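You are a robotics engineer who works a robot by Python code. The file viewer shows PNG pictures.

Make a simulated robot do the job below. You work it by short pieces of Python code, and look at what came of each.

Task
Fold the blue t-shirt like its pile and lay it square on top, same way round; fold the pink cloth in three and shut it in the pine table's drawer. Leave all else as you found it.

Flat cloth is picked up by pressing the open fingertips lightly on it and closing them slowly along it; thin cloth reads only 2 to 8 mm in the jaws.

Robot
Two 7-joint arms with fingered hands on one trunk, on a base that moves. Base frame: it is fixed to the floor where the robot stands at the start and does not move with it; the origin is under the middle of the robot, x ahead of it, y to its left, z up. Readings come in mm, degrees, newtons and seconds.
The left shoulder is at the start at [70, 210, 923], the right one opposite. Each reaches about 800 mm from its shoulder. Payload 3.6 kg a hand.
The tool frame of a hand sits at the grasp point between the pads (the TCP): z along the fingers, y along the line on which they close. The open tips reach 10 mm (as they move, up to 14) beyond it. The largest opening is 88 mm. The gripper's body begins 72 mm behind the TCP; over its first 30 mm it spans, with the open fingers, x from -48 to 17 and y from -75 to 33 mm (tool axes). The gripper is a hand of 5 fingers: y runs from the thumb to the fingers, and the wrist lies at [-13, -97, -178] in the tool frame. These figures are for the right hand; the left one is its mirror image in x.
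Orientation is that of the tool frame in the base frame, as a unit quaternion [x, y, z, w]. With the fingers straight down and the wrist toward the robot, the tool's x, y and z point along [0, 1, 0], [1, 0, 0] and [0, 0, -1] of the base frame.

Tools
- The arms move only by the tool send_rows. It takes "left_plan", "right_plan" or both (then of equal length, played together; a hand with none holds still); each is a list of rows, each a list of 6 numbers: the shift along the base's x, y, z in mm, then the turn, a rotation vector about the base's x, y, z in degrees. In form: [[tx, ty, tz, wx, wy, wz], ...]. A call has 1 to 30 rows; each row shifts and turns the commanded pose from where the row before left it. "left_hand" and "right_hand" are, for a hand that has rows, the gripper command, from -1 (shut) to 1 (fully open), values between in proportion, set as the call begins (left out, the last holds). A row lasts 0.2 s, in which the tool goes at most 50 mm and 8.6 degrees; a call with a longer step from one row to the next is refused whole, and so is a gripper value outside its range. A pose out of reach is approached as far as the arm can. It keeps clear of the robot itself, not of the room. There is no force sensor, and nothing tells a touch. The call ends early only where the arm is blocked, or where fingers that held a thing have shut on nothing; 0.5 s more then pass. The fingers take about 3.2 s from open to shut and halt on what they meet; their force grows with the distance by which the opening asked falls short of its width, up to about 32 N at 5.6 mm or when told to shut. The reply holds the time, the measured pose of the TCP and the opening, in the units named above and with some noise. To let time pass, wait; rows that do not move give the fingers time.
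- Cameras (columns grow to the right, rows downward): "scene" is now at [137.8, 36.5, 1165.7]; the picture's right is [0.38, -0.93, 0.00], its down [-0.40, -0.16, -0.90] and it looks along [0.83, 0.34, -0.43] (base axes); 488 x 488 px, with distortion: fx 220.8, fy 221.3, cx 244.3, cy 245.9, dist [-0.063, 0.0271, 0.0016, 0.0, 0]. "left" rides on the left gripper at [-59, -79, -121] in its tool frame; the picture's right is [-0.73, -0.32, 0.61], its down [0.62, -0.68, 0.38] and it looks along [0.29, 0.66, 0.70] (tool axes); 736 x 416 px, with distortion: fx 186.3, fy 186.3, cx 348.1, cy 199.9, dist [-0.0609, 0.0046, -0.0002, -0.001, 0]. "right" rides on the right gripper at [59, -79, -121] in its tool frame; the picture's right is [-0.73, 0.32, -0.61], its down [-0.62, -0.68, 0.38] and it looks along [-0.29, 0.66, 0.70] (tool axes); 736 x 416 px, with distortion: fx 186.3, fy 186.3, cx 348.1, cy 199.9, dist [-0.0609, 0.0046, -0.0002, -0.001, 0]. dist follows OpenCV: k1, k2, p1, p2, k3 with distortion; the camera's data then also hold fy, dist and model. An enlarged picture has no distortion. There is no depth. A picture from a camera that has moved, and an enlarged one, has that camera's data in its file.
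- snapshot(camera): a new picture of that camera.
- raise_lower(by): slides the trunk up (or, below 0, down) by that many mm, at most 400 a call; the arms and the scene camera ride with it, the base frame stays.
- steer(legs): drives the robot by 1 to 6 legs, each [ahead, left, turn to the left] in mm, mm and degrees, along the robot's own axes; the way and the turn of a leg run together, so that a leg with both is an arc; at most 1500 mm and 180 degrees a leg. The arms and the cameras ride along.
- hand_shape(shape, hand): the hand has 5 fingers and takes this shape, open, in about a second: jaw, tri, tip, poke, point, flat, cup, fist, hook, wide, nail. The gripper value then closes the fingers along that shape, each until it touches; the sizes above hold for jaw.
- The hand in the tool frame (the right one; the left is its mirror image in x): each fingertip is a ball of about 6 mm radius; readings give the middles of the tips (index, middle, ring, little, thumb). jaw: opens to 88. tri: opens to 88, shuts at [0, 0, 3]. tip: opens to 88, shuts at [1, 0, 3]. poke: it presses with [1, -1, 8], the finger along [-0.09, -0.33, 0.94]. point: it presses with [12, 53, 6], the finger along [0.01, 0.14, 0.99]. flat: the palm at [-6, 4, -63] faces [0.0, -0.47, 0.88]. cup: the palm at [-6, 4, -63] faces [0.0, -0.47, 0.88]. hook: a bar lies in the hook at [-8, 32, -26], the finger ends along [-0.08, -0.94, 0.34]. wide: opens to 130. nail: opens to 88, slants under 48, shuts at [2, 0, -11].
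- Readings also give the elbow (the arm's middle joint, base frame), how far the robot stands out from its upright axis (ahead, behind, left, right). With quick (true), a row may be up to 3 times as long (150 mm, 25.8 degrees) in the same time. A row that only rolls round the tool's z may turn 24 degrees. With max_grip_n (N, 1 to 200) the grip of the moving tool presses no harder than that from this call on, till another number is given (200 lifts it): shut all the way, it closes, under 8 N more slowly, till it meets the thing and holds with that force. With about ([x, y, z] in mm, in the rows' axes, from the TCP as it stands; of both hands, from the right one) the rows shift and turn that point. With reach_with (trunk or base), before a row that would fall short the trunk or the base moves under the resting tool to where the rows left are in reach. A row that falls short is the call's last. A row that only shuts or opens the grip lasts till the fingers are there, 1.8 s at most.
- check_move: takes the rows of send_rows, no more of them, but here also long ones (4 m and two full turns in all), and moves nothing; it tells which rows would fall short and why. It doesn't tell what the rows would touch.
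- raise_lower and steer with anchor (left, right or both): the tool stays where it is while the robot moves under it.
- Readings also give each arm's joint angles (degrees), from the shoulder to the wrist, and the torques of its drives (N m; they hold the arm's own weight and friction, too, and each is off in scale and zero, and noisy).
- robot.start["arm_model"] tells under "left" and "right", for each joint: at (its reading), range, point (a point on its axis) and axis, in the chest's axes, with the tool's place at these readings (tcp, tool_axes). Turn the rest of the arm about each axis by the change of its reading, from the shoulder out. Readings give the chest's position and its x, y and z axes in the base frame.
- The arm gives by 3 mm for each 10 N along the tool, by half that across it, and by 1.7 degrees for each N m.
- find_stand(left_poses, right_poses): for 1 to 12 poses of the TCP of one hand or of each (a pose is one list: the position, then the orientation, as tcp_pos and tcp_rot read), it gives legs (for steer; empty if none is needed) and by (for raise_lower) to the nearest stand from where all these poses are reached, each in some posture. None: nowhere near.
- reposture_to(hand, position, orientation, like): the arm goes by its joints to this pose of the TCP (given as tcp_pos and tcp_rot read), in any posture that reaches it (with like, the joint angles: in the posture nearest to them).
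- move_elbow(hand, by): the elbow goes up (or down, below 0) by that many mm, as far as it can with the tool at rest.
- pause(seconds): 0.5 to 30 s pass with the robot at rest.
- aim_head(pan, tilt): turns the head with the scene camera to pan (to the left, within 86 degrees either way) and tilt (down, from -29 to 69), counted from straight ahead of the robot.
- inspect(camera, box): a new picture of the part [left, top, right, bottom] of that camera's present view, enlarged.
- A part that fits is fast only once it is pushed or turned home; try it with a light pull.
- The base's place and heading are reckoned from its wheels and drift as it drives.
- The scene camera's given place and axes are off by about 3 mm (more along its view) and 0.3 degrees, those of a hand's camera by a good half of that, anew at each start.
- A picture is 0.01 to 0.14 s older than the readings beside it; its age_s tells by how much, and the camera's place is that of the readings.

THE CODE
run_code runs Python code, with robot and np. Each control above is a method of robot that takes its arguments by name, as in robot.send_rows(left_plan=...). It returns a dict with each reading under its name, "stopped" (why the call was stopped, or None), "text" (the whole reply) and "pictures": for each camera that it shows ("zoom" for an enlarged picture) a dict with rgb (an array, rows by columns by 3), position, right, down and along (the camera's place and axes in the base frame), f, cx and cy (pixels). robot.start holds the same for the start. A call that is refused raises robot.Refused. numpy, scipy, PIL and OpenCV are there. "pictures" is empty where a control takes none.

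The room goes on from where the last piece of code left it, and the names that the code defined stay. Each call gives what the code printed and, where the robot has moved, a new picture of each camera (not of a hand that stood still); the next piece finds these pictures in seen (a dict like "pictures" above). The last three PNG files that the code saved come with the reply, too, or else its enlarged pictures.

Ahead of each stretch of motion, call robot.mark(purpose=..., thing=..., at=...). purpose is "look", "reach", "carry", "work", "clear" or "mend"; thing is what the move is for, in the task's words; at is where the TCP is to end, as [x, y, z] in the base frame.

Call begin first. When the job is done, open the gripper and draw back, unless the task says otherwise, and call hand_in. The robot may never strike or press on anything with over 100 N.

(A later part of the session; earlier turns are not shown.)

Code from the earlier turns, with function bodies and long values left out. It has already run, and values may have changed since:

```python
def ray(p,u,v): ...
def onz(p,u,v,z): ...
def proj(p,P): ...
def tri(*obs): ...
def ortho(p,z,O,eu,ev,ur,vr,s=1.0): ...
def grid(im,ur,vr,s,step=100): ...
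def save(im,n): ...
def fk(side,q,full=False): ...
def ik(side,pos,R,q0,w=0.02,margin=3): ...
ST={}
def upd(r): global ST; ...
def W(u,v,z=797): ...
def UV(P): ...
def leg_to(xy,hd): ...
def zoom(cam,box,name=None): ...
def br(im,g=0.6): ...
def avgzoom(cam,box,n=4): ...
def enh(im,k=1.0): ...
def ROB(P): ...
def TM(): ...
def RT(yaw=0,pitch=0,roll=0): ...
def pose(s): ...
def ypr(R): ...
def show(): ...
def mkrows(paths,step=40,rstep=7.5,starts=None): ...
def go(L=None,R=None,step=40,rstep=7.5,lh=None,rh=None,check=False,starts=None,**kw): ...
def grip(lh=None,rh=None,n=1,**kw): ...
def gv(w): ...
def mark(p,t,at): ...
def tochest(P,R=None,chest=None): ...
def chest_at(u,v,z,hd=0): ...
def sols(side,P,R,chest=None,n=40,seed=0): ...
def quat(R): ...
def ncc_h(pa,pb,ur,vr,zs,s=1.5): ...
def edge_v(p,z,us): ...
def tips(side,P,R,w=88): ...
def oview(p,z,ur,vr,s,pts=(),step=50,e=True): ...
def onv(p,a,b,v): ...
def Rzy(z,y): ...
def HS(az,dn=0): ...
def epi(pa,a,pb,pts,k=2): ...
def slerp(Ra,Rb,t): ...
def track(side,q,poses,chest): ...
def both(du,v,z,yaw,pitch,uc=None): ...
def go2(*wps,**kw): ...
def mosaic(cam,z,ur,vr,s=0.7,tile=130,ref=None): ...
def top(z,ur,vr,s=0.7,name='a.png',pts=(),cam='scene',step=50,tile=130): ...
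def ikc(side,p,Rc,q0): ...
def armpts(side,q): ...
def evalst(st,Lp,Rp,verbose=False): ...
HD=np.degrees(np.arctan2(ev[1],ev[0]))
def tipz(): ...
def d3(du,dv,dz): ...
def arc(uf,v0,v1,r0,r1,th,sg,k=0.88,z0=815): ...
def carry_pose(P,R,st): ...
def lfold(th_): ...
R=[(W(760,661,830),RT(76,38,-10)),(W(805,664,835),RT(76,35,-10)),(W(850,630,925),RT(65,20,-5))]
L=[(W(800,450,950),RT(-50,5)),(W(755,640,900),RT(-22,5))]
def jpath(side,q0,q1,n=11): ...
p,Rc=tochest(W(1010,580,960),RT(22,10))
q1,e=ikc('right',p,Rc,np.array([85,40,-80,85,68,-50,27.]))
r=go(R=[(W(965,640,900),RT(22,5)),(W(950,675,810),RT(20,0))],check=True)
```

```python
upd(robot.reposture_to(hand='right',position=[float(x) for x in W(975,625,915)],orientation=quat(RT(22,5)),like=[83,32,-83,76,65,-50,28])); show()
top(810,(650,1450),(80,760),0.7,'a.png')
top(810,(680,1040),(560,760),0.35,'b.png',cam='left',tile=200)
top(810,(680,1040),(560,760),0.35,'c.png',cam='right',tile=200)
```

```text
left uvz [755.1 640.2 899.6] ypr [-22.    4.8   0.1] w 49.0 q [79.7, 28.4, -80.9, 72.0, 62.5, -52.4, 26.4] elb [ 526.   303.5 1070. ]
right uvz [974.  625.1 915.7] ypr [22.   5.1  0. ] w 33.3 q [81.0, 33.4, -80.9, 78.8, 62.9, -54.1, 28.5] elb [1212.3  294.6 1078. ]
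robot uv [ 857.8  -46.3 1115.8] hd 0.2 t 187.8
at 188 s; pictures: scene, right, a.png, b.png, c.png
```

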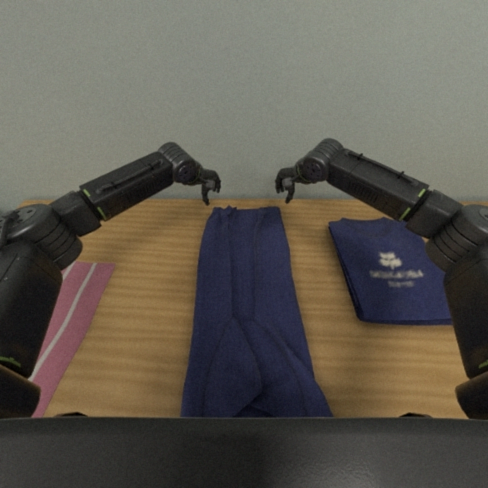

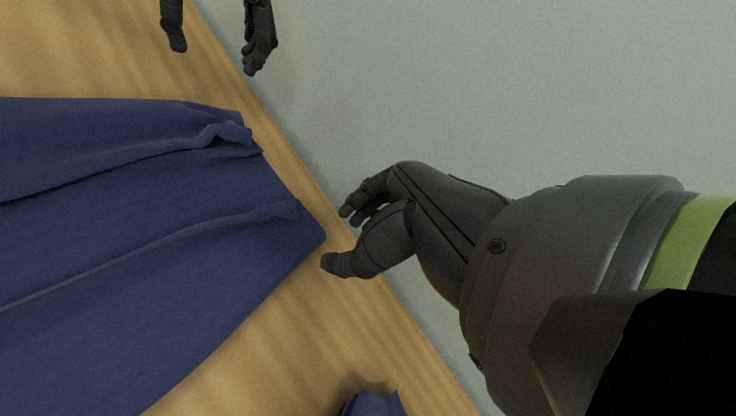

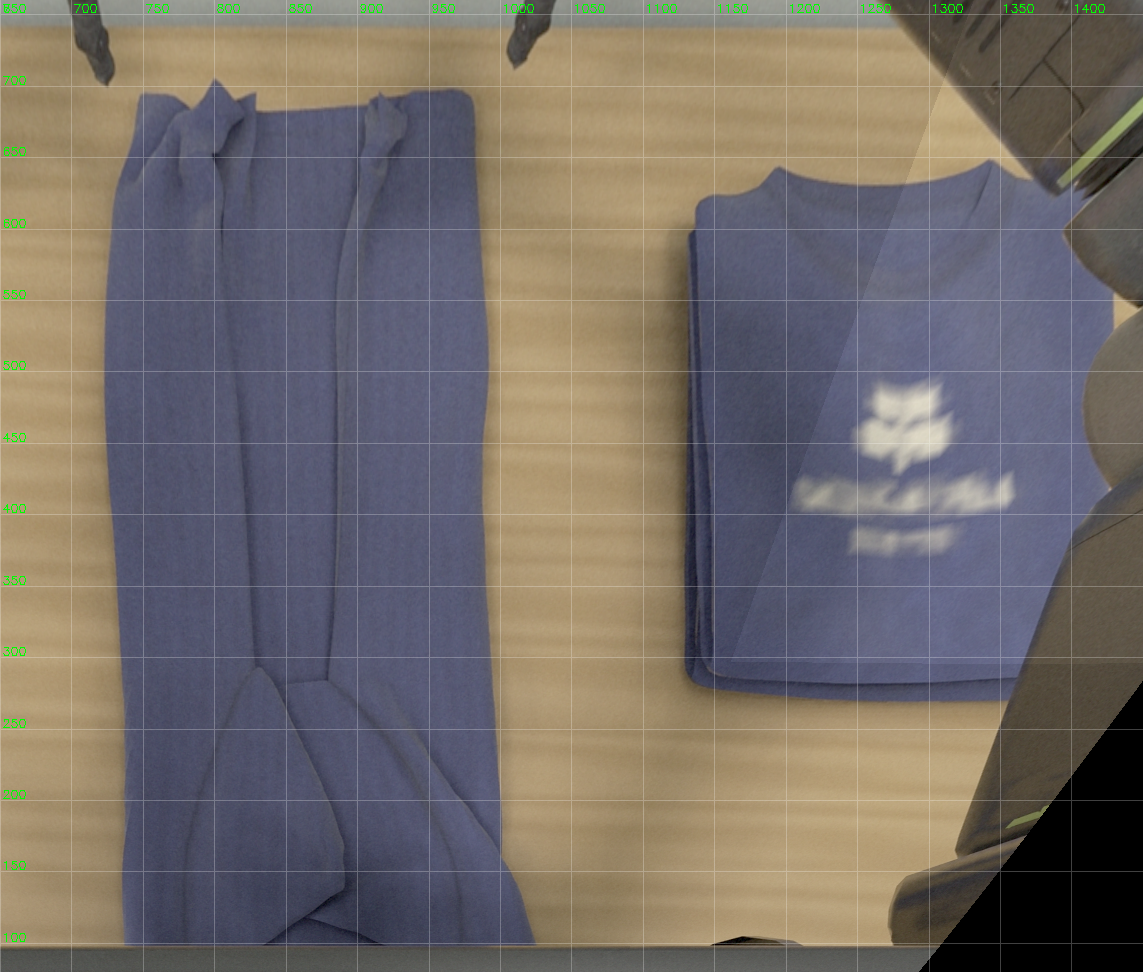

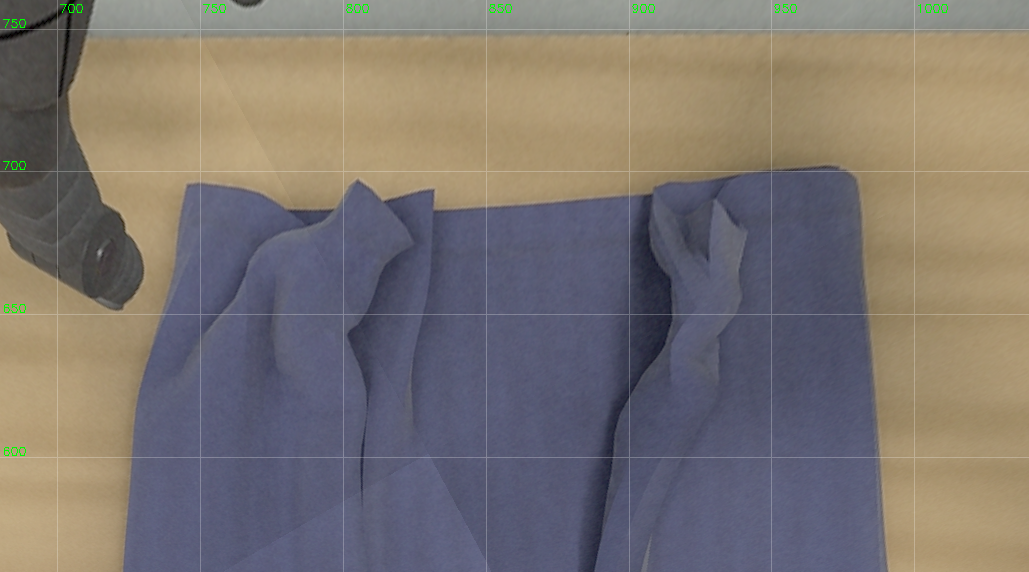

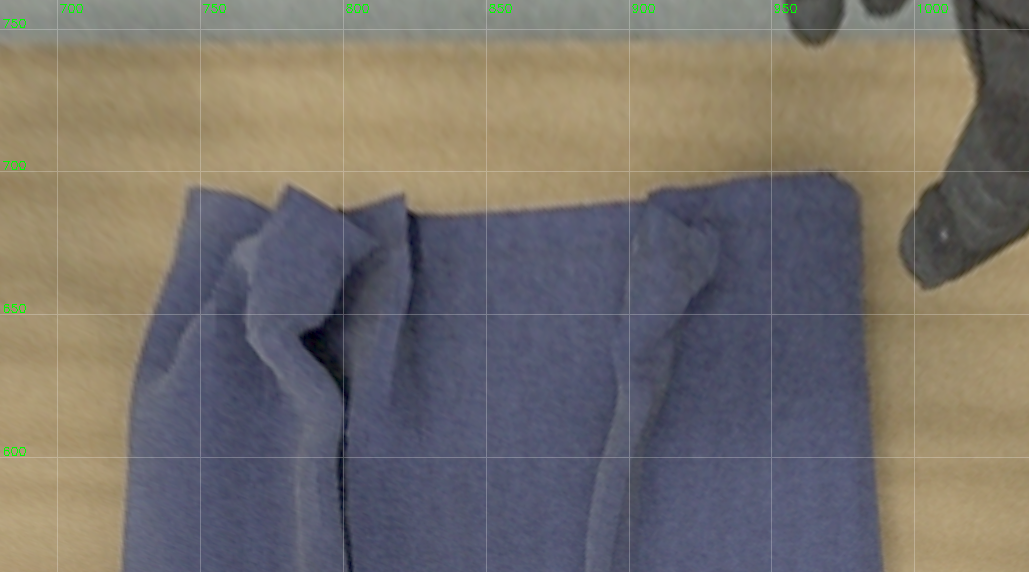

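```python
RL=RT(-18); RR=RT(18)
L=[(W(768,678,845),RL),(W(768,678,809),RL)]; R=[(W(957,687,845),RR),(W(957,687,809),RR)]
r=go(L=L,R=R,check=True)
def pinch(yl=None,yr=None,wl=46,wr=46,fl=-0.9,fr=-0.9,dz=0,force=15):
    "close while shifting the TCP along tool y by f*w/2 (f=-1: thumb stays, +1: fingers stay)"
    a={}; n=int(np.ceil(max(wl if yl is not None else 0,wr if yr is not None else 0)/5.5))
    for s,yaw,w,f in(('left',yl,wl,fl),('right',yr,wr,fr)):
        if yaw is None: continue
        y=np.array([-np.sin(np.radians(yaw)),np.cos(np.radians(yaw))]); k=int(np.ceil(w/5.5))
        a[s+'_plan']=[d3(*(y*f*w/2/k),dz/k)]*k+[[0]*6]*(n-k+2); a[s+'_hand']=-1
    r=upd(robot.send_rows(**a,max_grip_n=force)); show(); print(ST['left_fingertips'],ST['right_fingertips']); return r
def gripviews():
    z1=zoom('left',[300,170,430,300]); z2=zoom('right',[270,170,400,300]); save(np.vstack([enh(z1['rgb'],1.4),enh(z2['rgb'],1.4)]),'g.png')
if 'short' not in r['text']:
    mark('reach','blue t-shirt',W(957,687,809))
    go(L=L,R=R,step=[20,8],lh=gv(46),rh=gv(46)); show(); tipz()
    pinch(-18,18); gripviews()
```

```text
4 rows: every row is in reach
left fingertips at the last pose, as now bent (base frame): [[1563.0, 210.0, 806.0], [1563.0, 224.0, 806.0], [1562.0, 237.0, 809.0], [1563.0, 250.0, 819.0], [1501.0, 212.0, 806.0]]
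right fingertips at the last pose, as now bent (base frame): [[1622.0, 57.0, 804.0], [1631.0, 46.0, 805.0], [1640.0, 35.0, 808.0], [1649.0, 26.0, 818.0], [1588.0, 24.0, 805.0]]
left uvz [768.4 678.  812.7] ypr [-17.9   0.3  -0. ] w 45.9 q [74.1, 11.1, -79.8, 39.9, 65.9, -45.9, 14.3] elb [ 615.5  320.2 1037. ]
right uvz [956.5 686.5 812.6] ypr [18.1 -0.3  0. ] w 45.2 q [74.6, 9.3, -78.8, 33.4, 69.6, -45.5, 8.1] elb [1088.4  322.8 1040. ]
robot uv [ 857.8  -46.3 1116.1] hd 0.2 t 190.4
left [[781.4, 703.9, 810.2], [768.7, 708.3, 810.0], [755.8, 713.5, 813.0], [744.7, 718.4, 823.2], [758.0, 649.6, 809.9]]
right [[942.5, 712.9, 808.0], [955.3, 717.2, 809.2], [969.1, 721.0, 812.4], [981.2, 726.9, 822.3], [966.2, 659.4, 810.3]]
left uvz [761.7 658.7 813.2] ypr [-17.9   0.5   0.2] w 0.0 q [74.4, 17.9, -83.9, 52.6, 63.2, -46.5, 23.2] elb [ 579.2  314.6 1038. ]
right uvz [962.6 667.5 812.9] ypr [18.1 -0.1 -0. ] w 0.0 q [73.6, 16.9, -80.6, 48.1, 64.6, -47.0, 17.7] elb [1128.6  316.3 1036. ]
robot uv [ 857.8  -46.3 1116.2] hd 0.2 t 193.3
[[-6.2, 1.4, 2.5], [8.2, 3.4, 3.9], [22.7, -0.9, -0.1], [35.9, 0.9, -9.5], [-0.7, -10.6, 2.9]] [[4.0, 3.3, 4.6], [-10.0, 4.6, 5.0], [-23.1, -1.7, -0.2], [-35.7, 0.0, -10.2], [0.1, -10.1, 3.4]]
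at 194 s; pictures: scene, right, left, g.png
```

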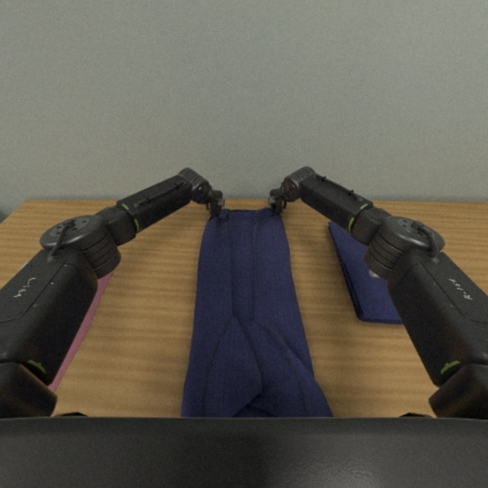

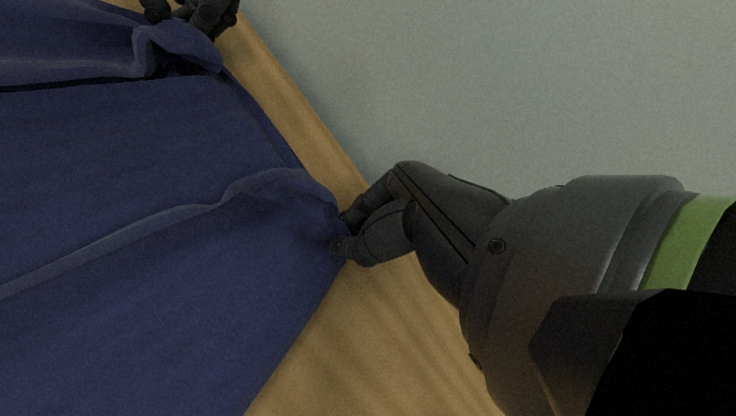

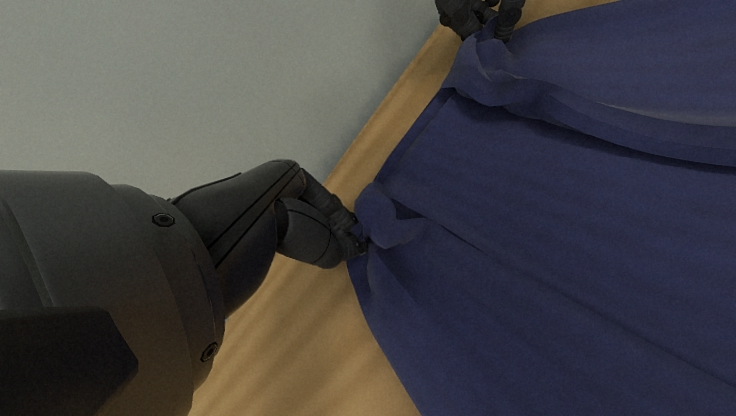

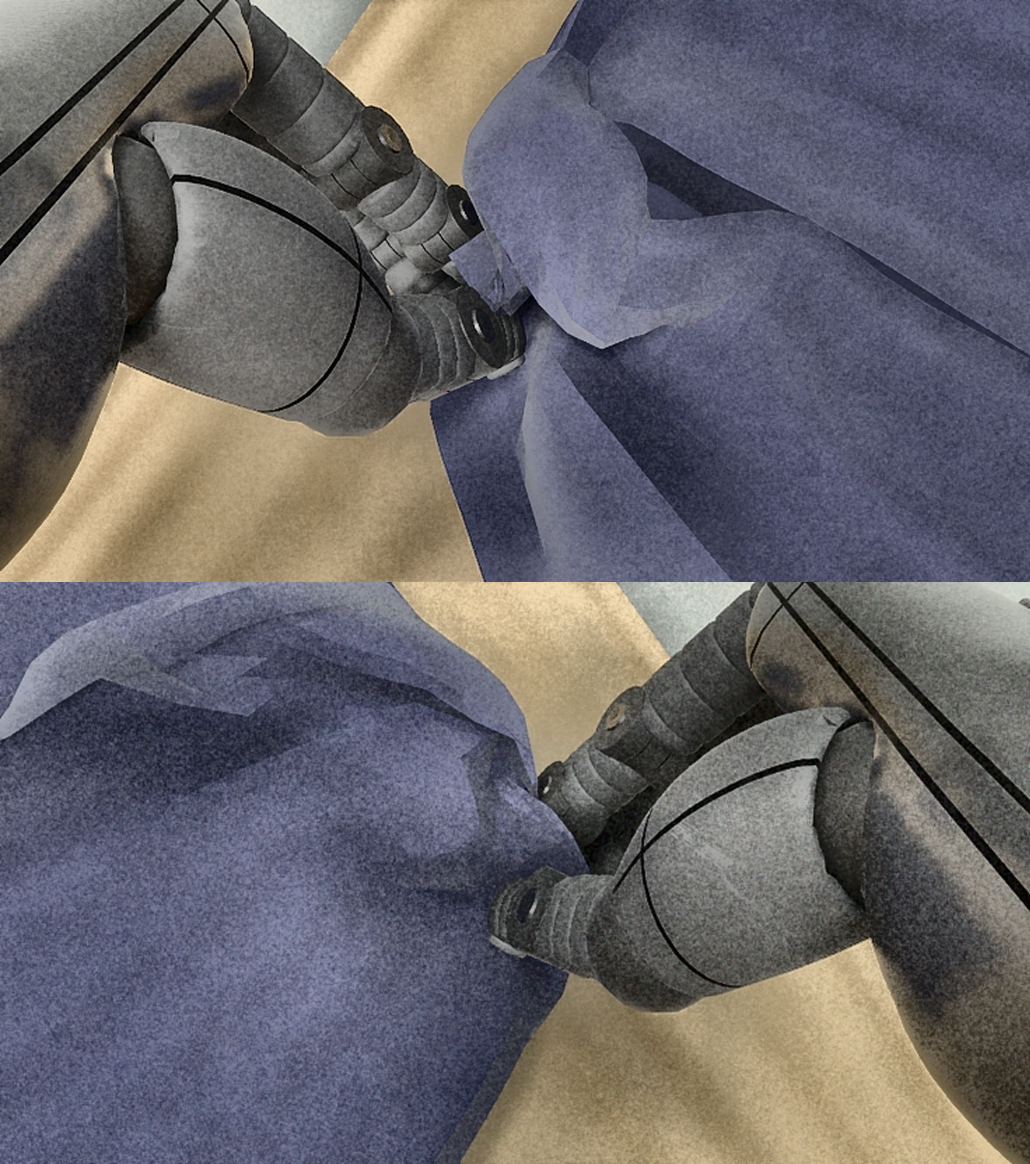

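```python
mark('work','blue t-shirt',W(985,80,830))
go(L=[(W(748,648,850),RT(-18,3)),(W(745,600,930),RT(-20,8))],R=[(W(963,657,850),RT(18,3)),(W(966,607,930),RT(20,8))],step=[12,22]); show()
z=avgzoom('scene',[170,130,330,330],2); save(enh(z['rgb'],1.8),'a.png')
```

```text
left uvz [745.2 599.5 925.7] ypr [-20.1   7.6  -0.4] w 0.0 q [80.8, 37.3, -81.2, 89.2, 56.9, -55.5, 38.7] elb [ 482.8  282.3 1079. ]
right uvz [967.5 606.7 925.7] ypr [20.   8.   0.2] w 0.0 q [80.8, 36.6, -81.2, 87.7, 56.4, -54.9, 38.3] elb [1227.2  285.8 1079. ]
robot uv [ 857.8  -46.3 1116.3] hd 0.2 t 197.2
at 197 s; pictures: scene, right, left, a.png
```

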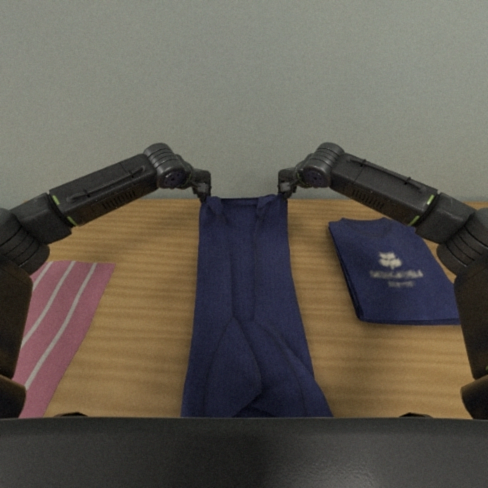

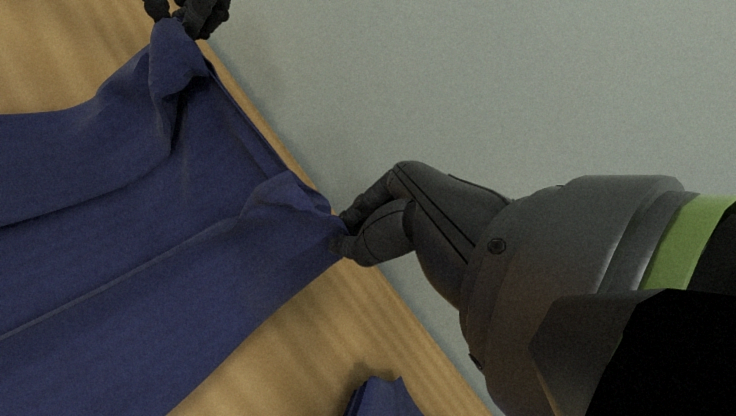

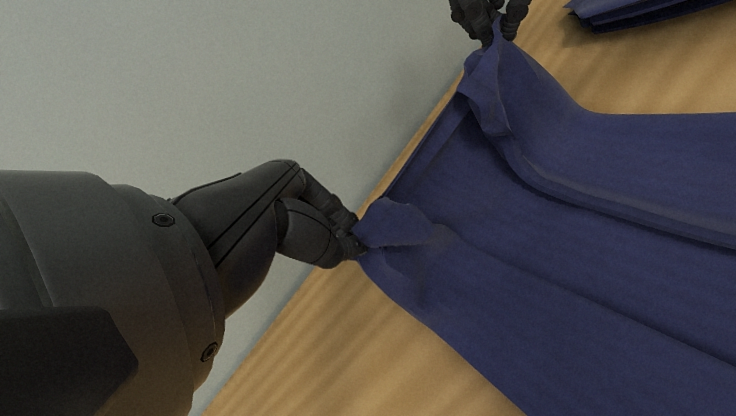

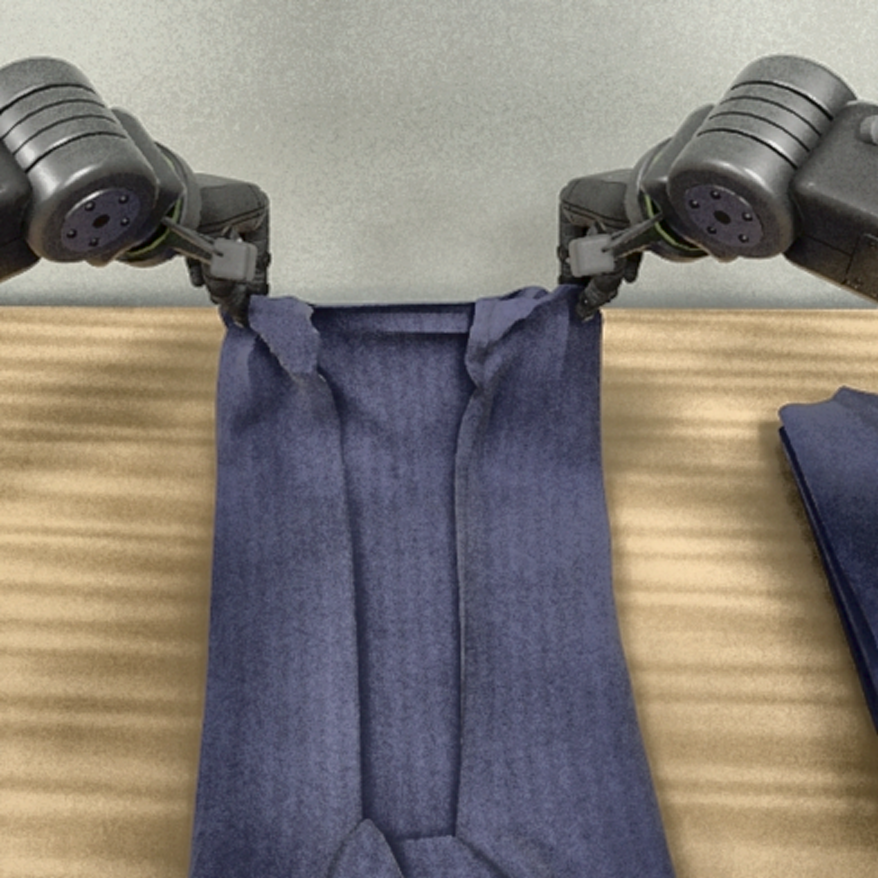

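```python
L=[(W(748,530,990),RT(-20,12))]; R=[(W(970,535,990),RT(20,12))]
r=go(L=L,R=R,check=True)
if 'short' not in r['text']:
    go(L=L,R=R,step=25)
    upd(robot.steer(legs=[leg_to(W(872,-385),HD)])); show()
    upd(robot.aim_head(pan=0,tilt=52))
    top(812,(650,1150),(-40,560),0.6,'a.png')
```

```text
3 rows: every row is in reach
left fingertips at the last pose, as now bent (base frame): [[1388.0, 174.0, 988.0], [1390.0, 188.0, 987.0], [1385.0, 203.0, 990.0], [1384.0, 216.0, 1000.0], [1377.0, 180.0, 985.0]]
right fingertips at the last pose, as now bent (base frame): [[1469.0, -20.0, 987.0], [1480.0, -30.0, 986.0], [1483.0, -45.0, 990.0], [1491.0, -55.0, 1000.0], [1462.0, -32.0, 985.0]]
left uvz [762.1 194.8 990.7] ypr [-20.1  12.1   0.2] w 0.0 q [85.0, 46.4, -78.5, 111.3, 53.3, -64.3, 50.4] elb [ 457.2  -77.5 1102. ]
right uvz [985.5 198.  990.6] ypr [19.6 11.9 -0.3] w 0.0 q [84.0, 46.6, -77.1, 110.4, 53.6, -64.5, 48.8] elb [1283.6  -80.1 1099. ]
robot uv [ 869.4 -379.5 1116.6] hd -0.2 t 201.3
at 202 s; pictures: scene, right, left, a.png
```

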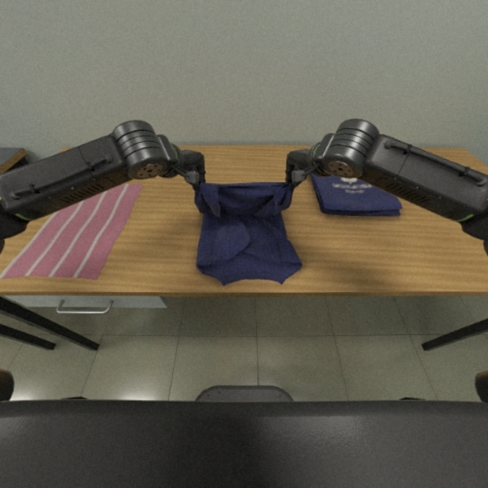

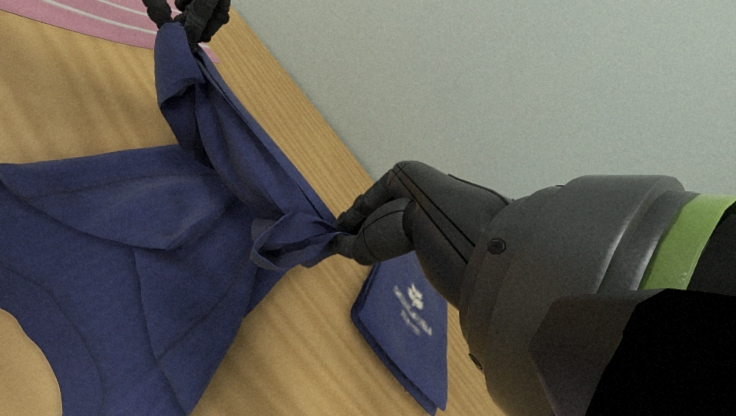

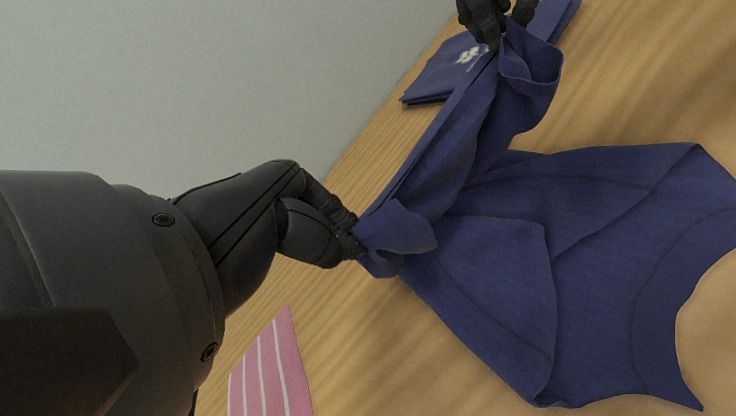

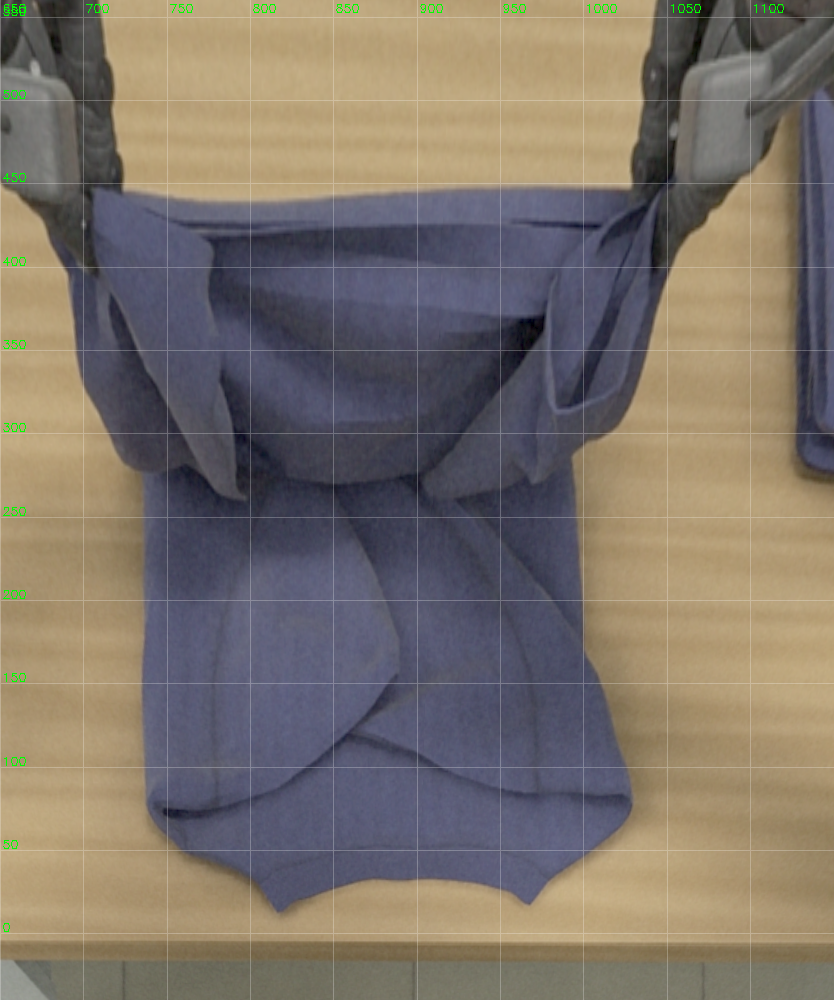

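```python
L=[(W(765,120,905),RT(-20,15)),(W(767,82,850),RT(-20,18))]; R=[(W(988,126,905),RT(20,15)),(W(990,90,850),RT(20,18))]
r=go(L=L,R=R,check=True)
if 'short' not in r['text']:
    go(L=L,R=R,step=[22,14]); show()
    top(818,(650,1150),(-40,560),0.6,'a.png')
```

```text
5 rows: every row is in reach
left fingertips at the last pose, as now bent (base frame): [[976.0, -1.0, 848.0], [978.0, 14.0, 848.0], [973.0, 28.0, 850.0], [970.0, 41.0, 860.0], [965.0, 5.0, 845.0]]
right fingertips at the last pose, as now bent (base frame): [[1060.0, -194.0, 847.0], [1069.0, -202.0, 846.0], [1073.0, -219.0, 850.0], [1081.0, -229.0, 860.0], [1053.0, -206.0, 844.0]]
left uvz [766.9  81.6 850.2] ypr [-19.8  18.2  -0.2] w 0.0 q [60.3, 55.1, -86.5, 133.8, 11.0, -62.9, 74.2] elb [ 424.7 -135.8 1020. ]
right uvz [990.2  89.3 850.6] ypr [19.8 18.2 -0.1] w 0.0 q [59.4, 57.8, -84.6, 132.7, 12.4, -59.3, 72.0] elb [1324.2 -148.7 1024. ]
robot uv [ 869.4 -379.7 1117. ] hd -0.2 t 205.2
at 205 s; pictures: scene, right, left, a.png
```

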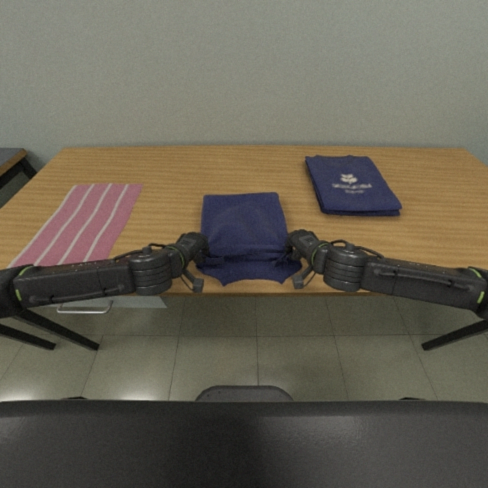

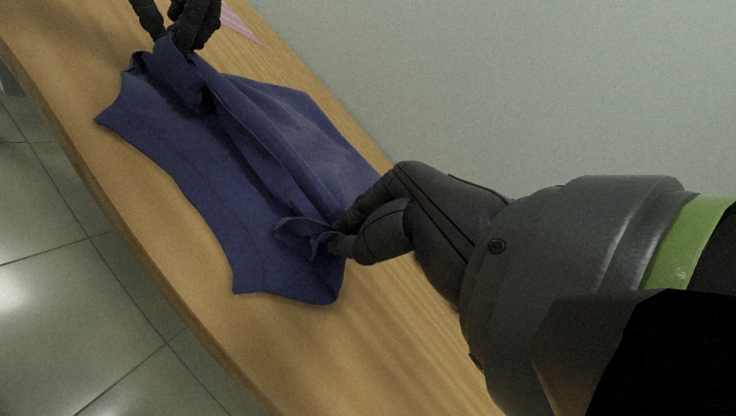

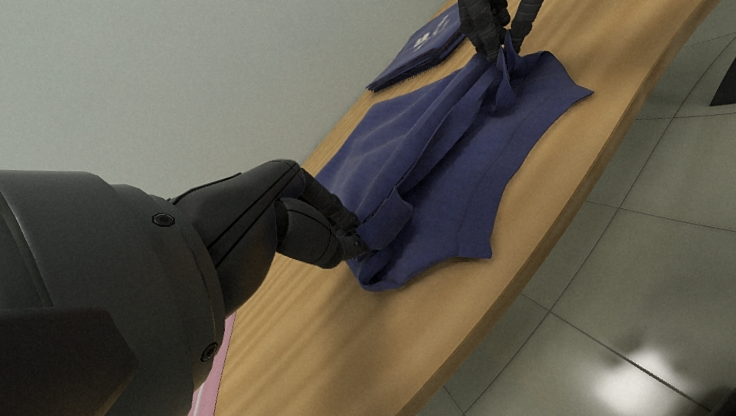

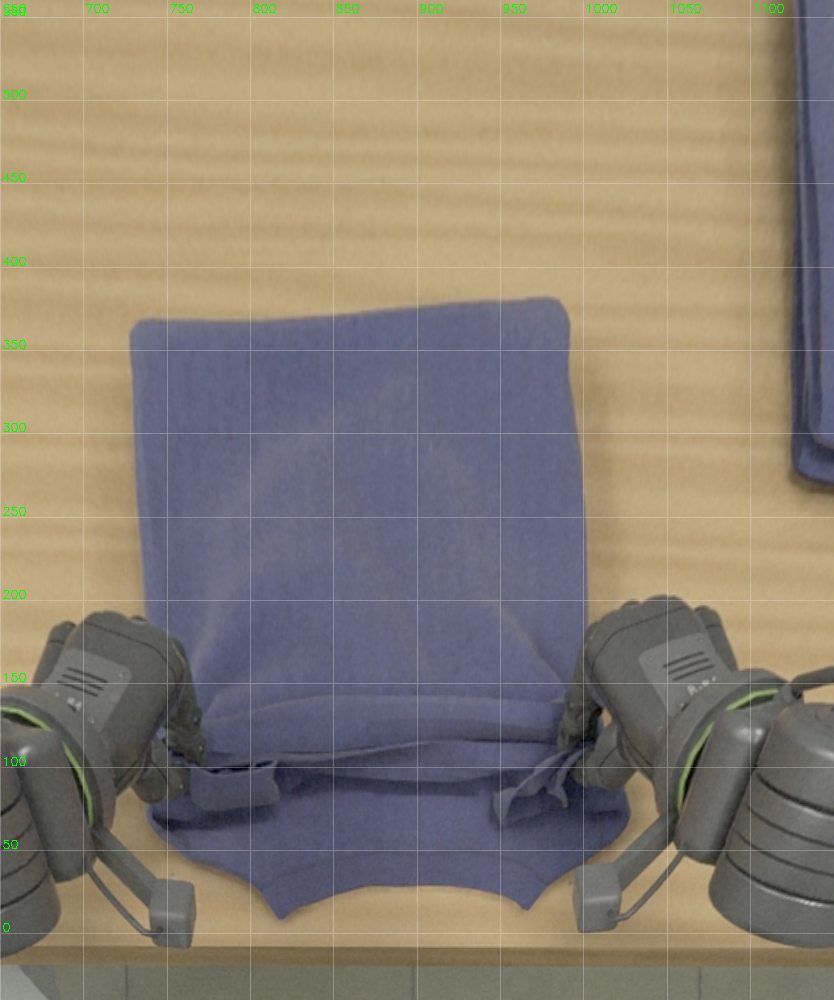

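```python
go(L=[(W(767,70,832),RT(-20,20))],R=[(W(990,72,832),RT(20,20))],step=8); show()
z1=avgzoom('left',[330,120,470,300],2); z2=avgzoom('right',[200,130,370,310],2); save(np.vstack([enh(z1['rgb'],1.6),enh(z2['rgb'],1.6)]),'g.png')
z=avgzoom('scene',[185,185,315,295],2); save(enh(z['rgb'],2),'a.png')
```

```text
left uvz [767.4  69.8 831.6] ypr [-20.   19.7   0.2] w 0.0 q [55.8, 55.3, -87.6, 134.3, 3.2, -62.7, 76.6] elb [ 423.8 -144.  1007. ]
right uvz [990.1  72.1 832. ] ypr [20.4 19.9 -0. ] w 0.0 q [54.4, 58.9, -85.6, 134.2, 4.0, -58.3, 74.8] elb [1327.8 -161.8 1012. ]
robot uv [ 869.4 -379.6 1117. ] hd -0.2 t 206.6
at 207 s; pictures: scene, right, left, g.png, a.png
```

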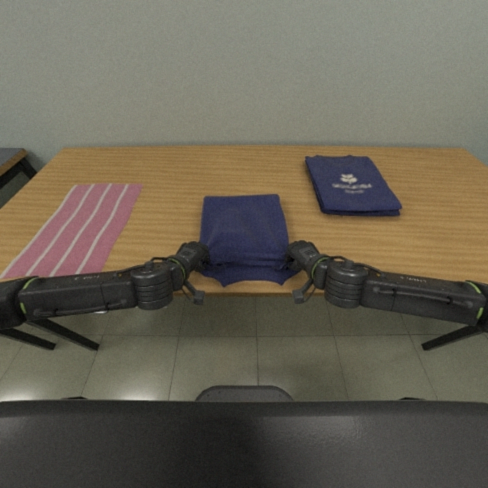

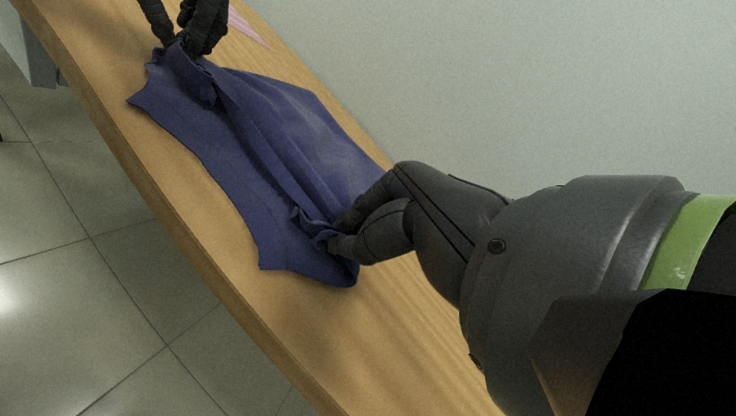

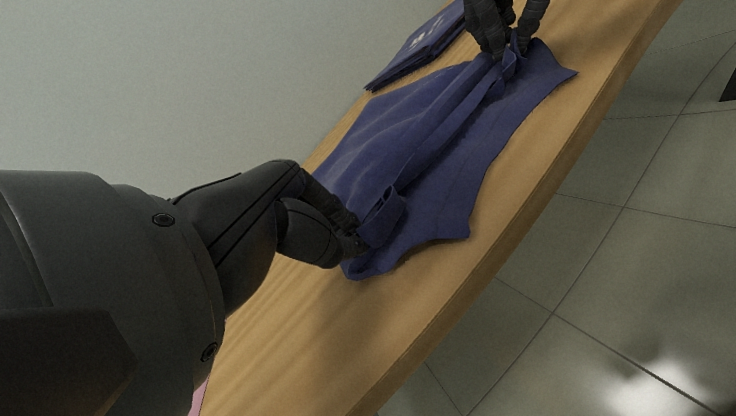

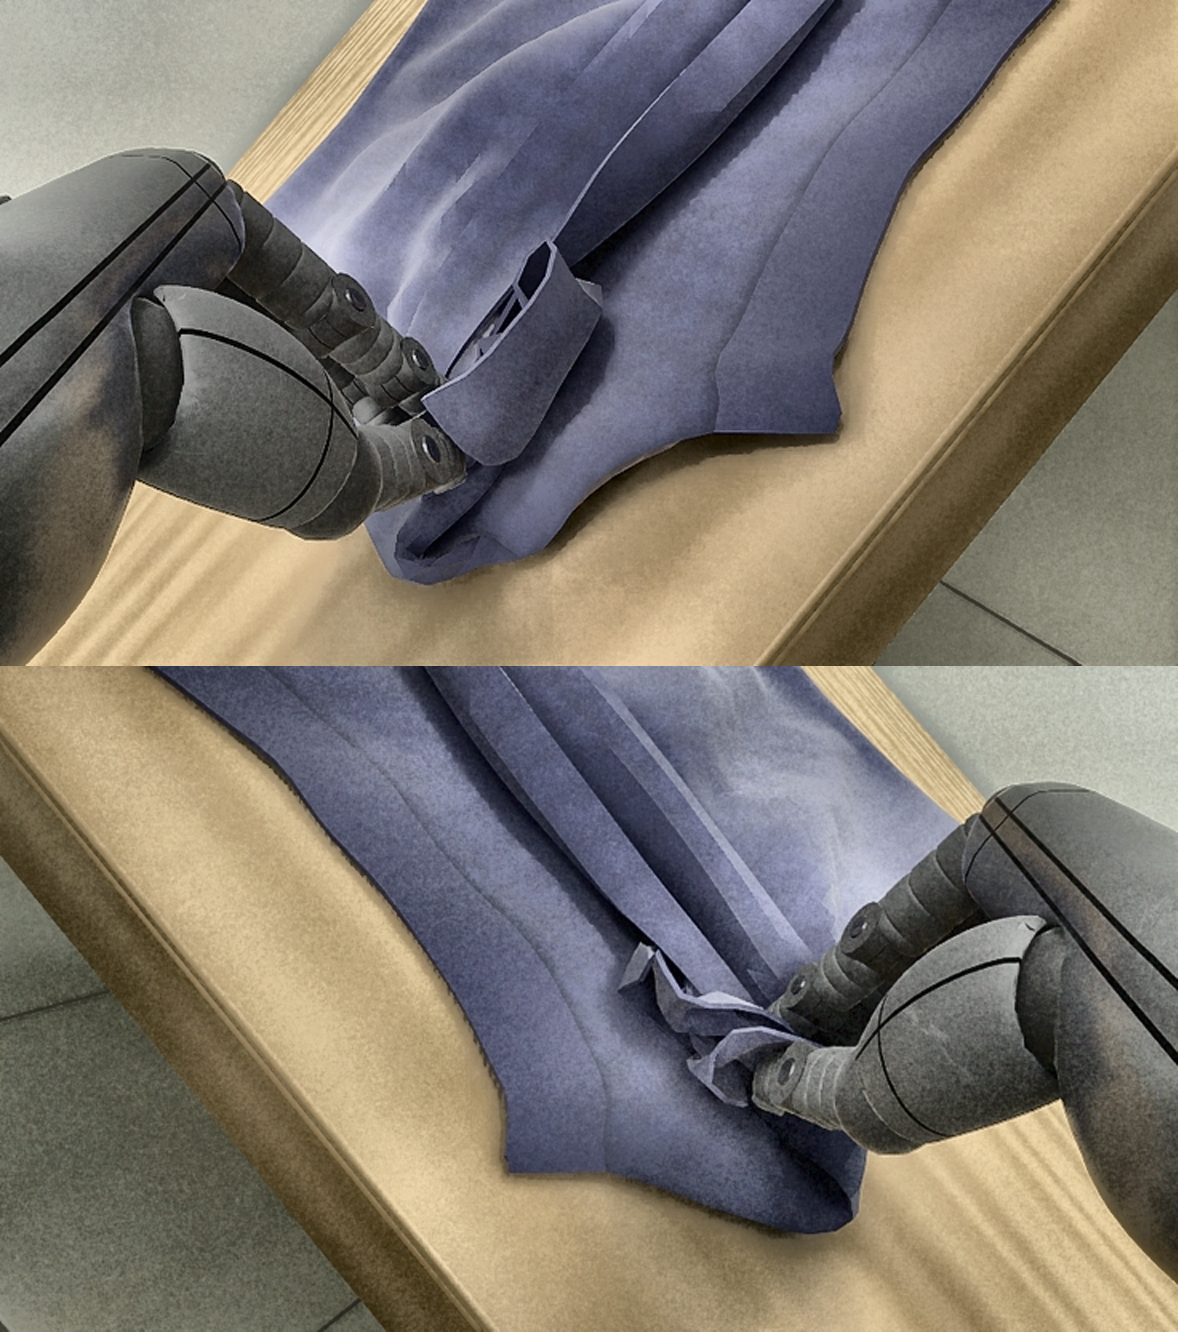

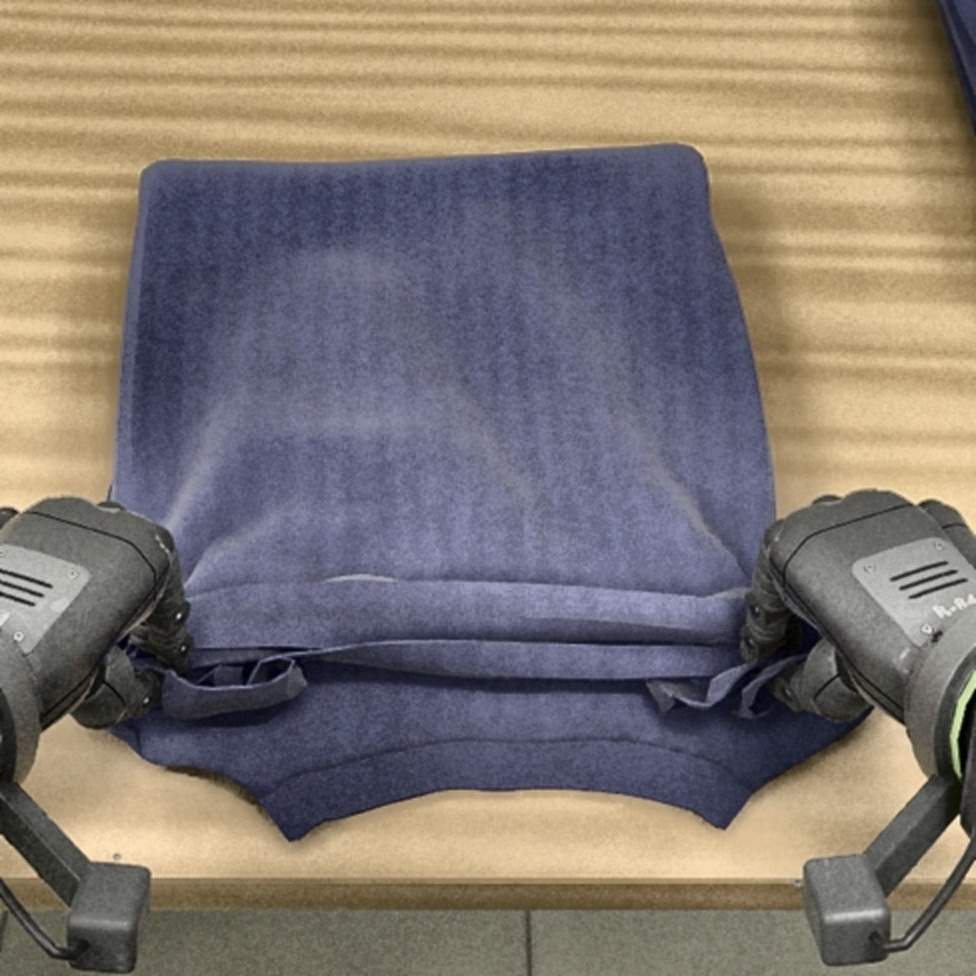

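```python
L=[(W(767,72,834),RT(-20,10)),(W(772,35,832),RT(-20,8)),(W(760,60,920),RT(-20,12))]
R=[(W(990,74,834),RT(20,10)),(W(985,37,832),RT(20,8)),(W(998,60,920),RT(20,12))]
r=go(L=L,R=R,check=True)
if 'short' not in r['text']:
    mark('clear','blue t-shirt',R[-1][0])
    go(L=L,R=R,step=[3,10,25],rstep=1.8 ,lh=gv(36),rh=gv(36)); show()
    z=avgzoom('scene',[185,185,315,295],2); save(enh(z['rgb'],2),'a.png')
    top(818,(650,1150),(-40,460),0.6,'b.png')
```

```text
6 rows: every row is in reach
left fingertips at the last pose, as now bent (base frame): [[953.0, -1.0, 918.0], [955.0, 13.0, 917.0], [950.0, 28.0, 920.0], [949.0, 41.0, 930.0], [942.0, 5.0, 915.0]]
right fingertips at the last pose, as now bent (base frame): [[1034.0, -212.0, 916.0], [1044.0, -221.0, 915.0], [1048.0, -237.0, 919.0], [1056.0, -247.0, 929.0], [1028.0, -224.0, 915.0]]
left uvz [759.5  60.6 920.3] ypr [-20.2  12.2  -0. ] w 35.7 q [72.3, 57.4, -81.2, 140.9, 34.2, -71.8, 68.6] elb [ 417.1 -127.7 1063. ]
right uvz [998.   60.8 919.1] ypr [19.8 12.1 -0.1] w 35.4 q [69.6, 60.8, -78.5, 141.1, 35.0, -69.8, 65.8] elb [1333.8 -145.7 1061. ]
robot uv [ 869.4 -379.7 1116.2] hd -0.2 t 210.9
at 211 s; pictures: scene, right, left, a.png, b.png
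```

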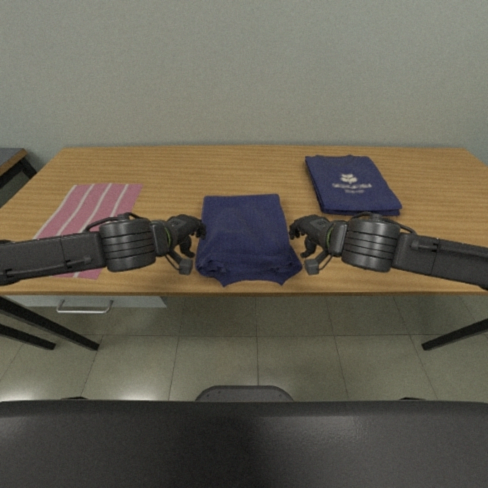

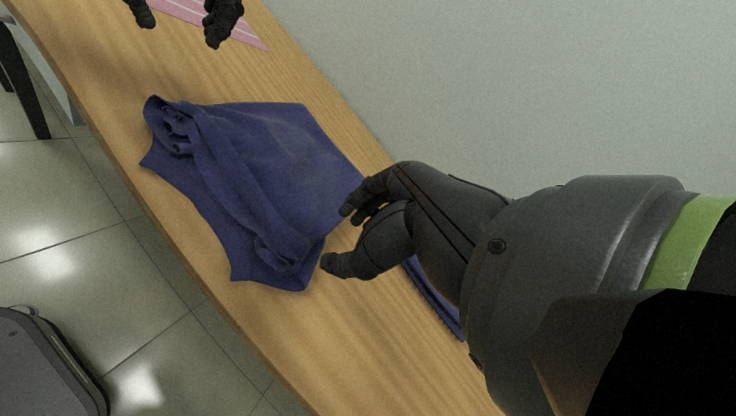

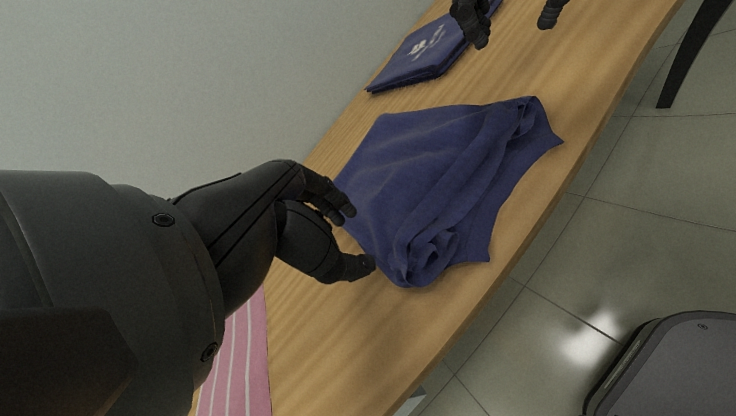

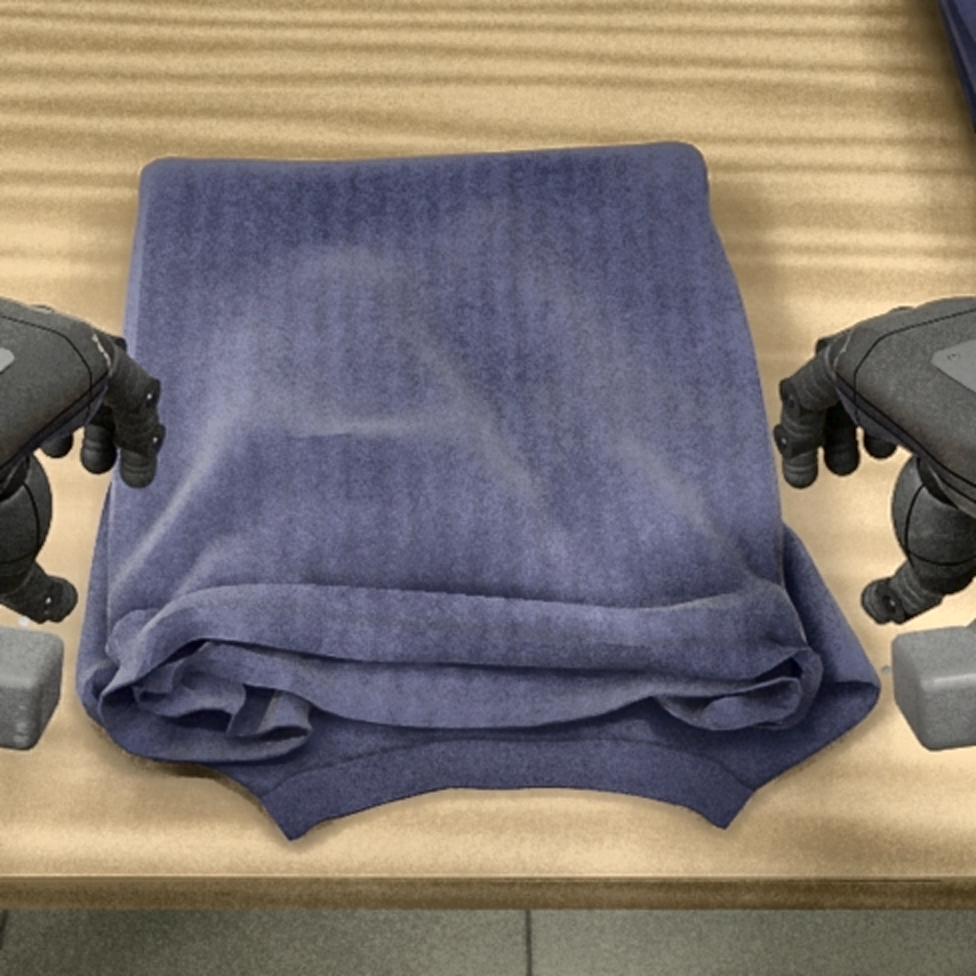

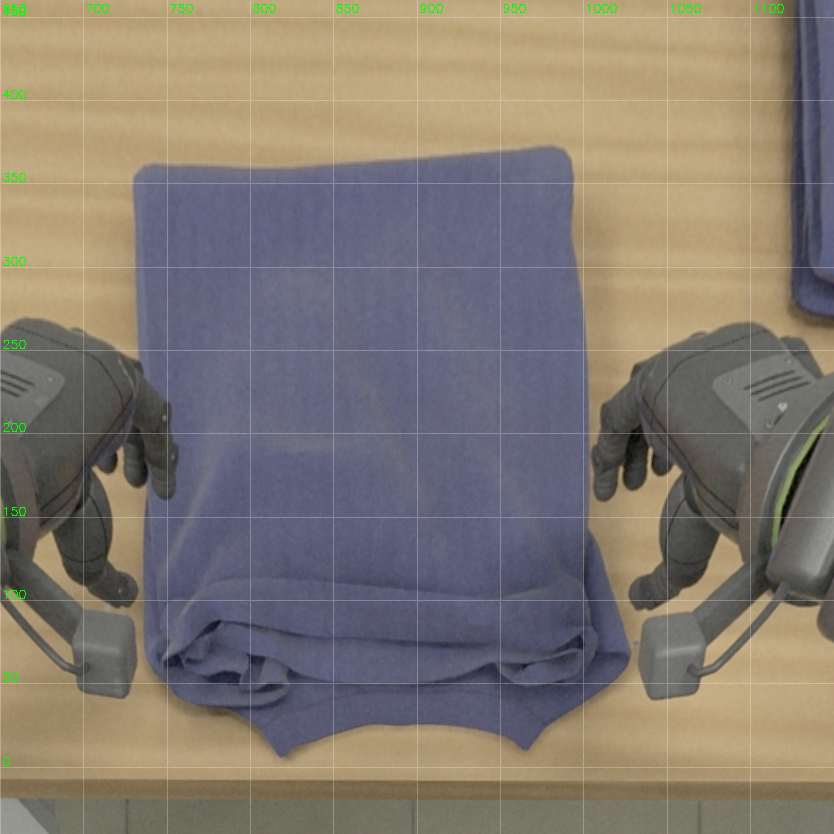

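```python
UC=863
for zc in (1200,1260):
    w=[both(97,350,812,18,-5),both(97,280,1000,20,15),both(97,270,1200,22,40)]
    print(zc,'grasp',evalst((863,-215,zc,0),[a for a,b in w],[b for a,b in w],True))
    w=[both(97,420,1200,22,40,1267),both(97,660,1160,20,35,1267),both(97,480,1000,20,25,1267),both(97,315,850,20,22,1267),both(97,270,860,20,22,1267)]
    print(zc,'lay',evalst((1267,-85,zc,0),[a for a,b in w],[b for a,b in w],True))
```

```text
left [ 63.  33. -87.  86.  44. -53.  48.] 0.0
right [ 63.  32. -88.  86.  43. -53.  49.] 0.0
left [ 88.  52. -99. 129.  32. -60.  76.] 0.0
right [  89.   51. -100.  129.   32.  -60.   76.] 0.0
left [111.  60. -95. 140.  33. -59.  81.] 0.2
right [112.  59. -96. 140.  33. -59.  82.] 0.2
1200 grasp (np.float64(0.2), np.float64(0.94), 124, 167)
left [ 94.  58. -78. 136.  34. -61.  72.] 0.1
right [ 96.  58. -79. 136.  34. -61.  72.] 0.1
left [ 88.  31. -77.  73.  48. -36.  39.] 0.0
right [ 89.  30. -78.  73.  48. -36.  39.] 0.0
left [ 71.  49. -83. 118.  21. -53.  68.] 0.0
right [ 72.  49. -84. 117.  21. -53.  68.] 0.0
left [ 28.  53. -77. 132. -17. -59.  75.] 0.1
right [ 27.  53. -75. 132. -17. -59.  74.] 0.1
left [  7.  52. -61. 140. -21. -60.  65.] 0.2
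right [  6.  51. -59. 140. -21. -60.  63.] 0.3
1200 lay (np.float64(0.3), np.float64(0.94), 164, 66)
left [ 51.  28. -79.  77.  37. -49.  42.] 0.0
right [ 52.  28. -79.  77.  37. -49.  43.] 0.0
left [ 68.  51. -89. 126.  21. -60.  71.] 0.0
right [ 71.  51. -93. 126.  21. -60.  73.] 0.0
left [ 93.  61. -90. 142.  18. -60.  82.] 0.2
right [ 95.  60. -92. 142.  18. -61.  83.] 0.2
1260 grasp (np.float64(0.2), np.float64(0.97), 124, 169)
left [ 83.  59. -80. 138.  20. -59.  75.] 0.1
right [ 83.  58. -79. 138.  20. -60.  75.] 0.1
left [ 82.  31. -79.  74.  39. -32.  45.] 0.0
right [ 82.  31. -78.  74.  39. -32.  45.] 0.0
left [ 59.  47. -79. 113.  11. -49.  68.] 0.0
right [ 57.  47. -77. 113.  12. -50.  66.] 0.0
left [ 19.  49. -73. 122. -26. -51.  77.] 0.0
right [ 21.  49. -75. 122. -26. -52.  79.] 0.0
left [  6.  50. -65. 129. -31. -53.  73.] 0.0
right [  4.  49. -63. 129. -30. -53.  71.] 0.1
1260 lay (np.float64(0.1), np.float64(0.92), 164, 88)
at 211 s; pictures: none, as the robot has not moved
```

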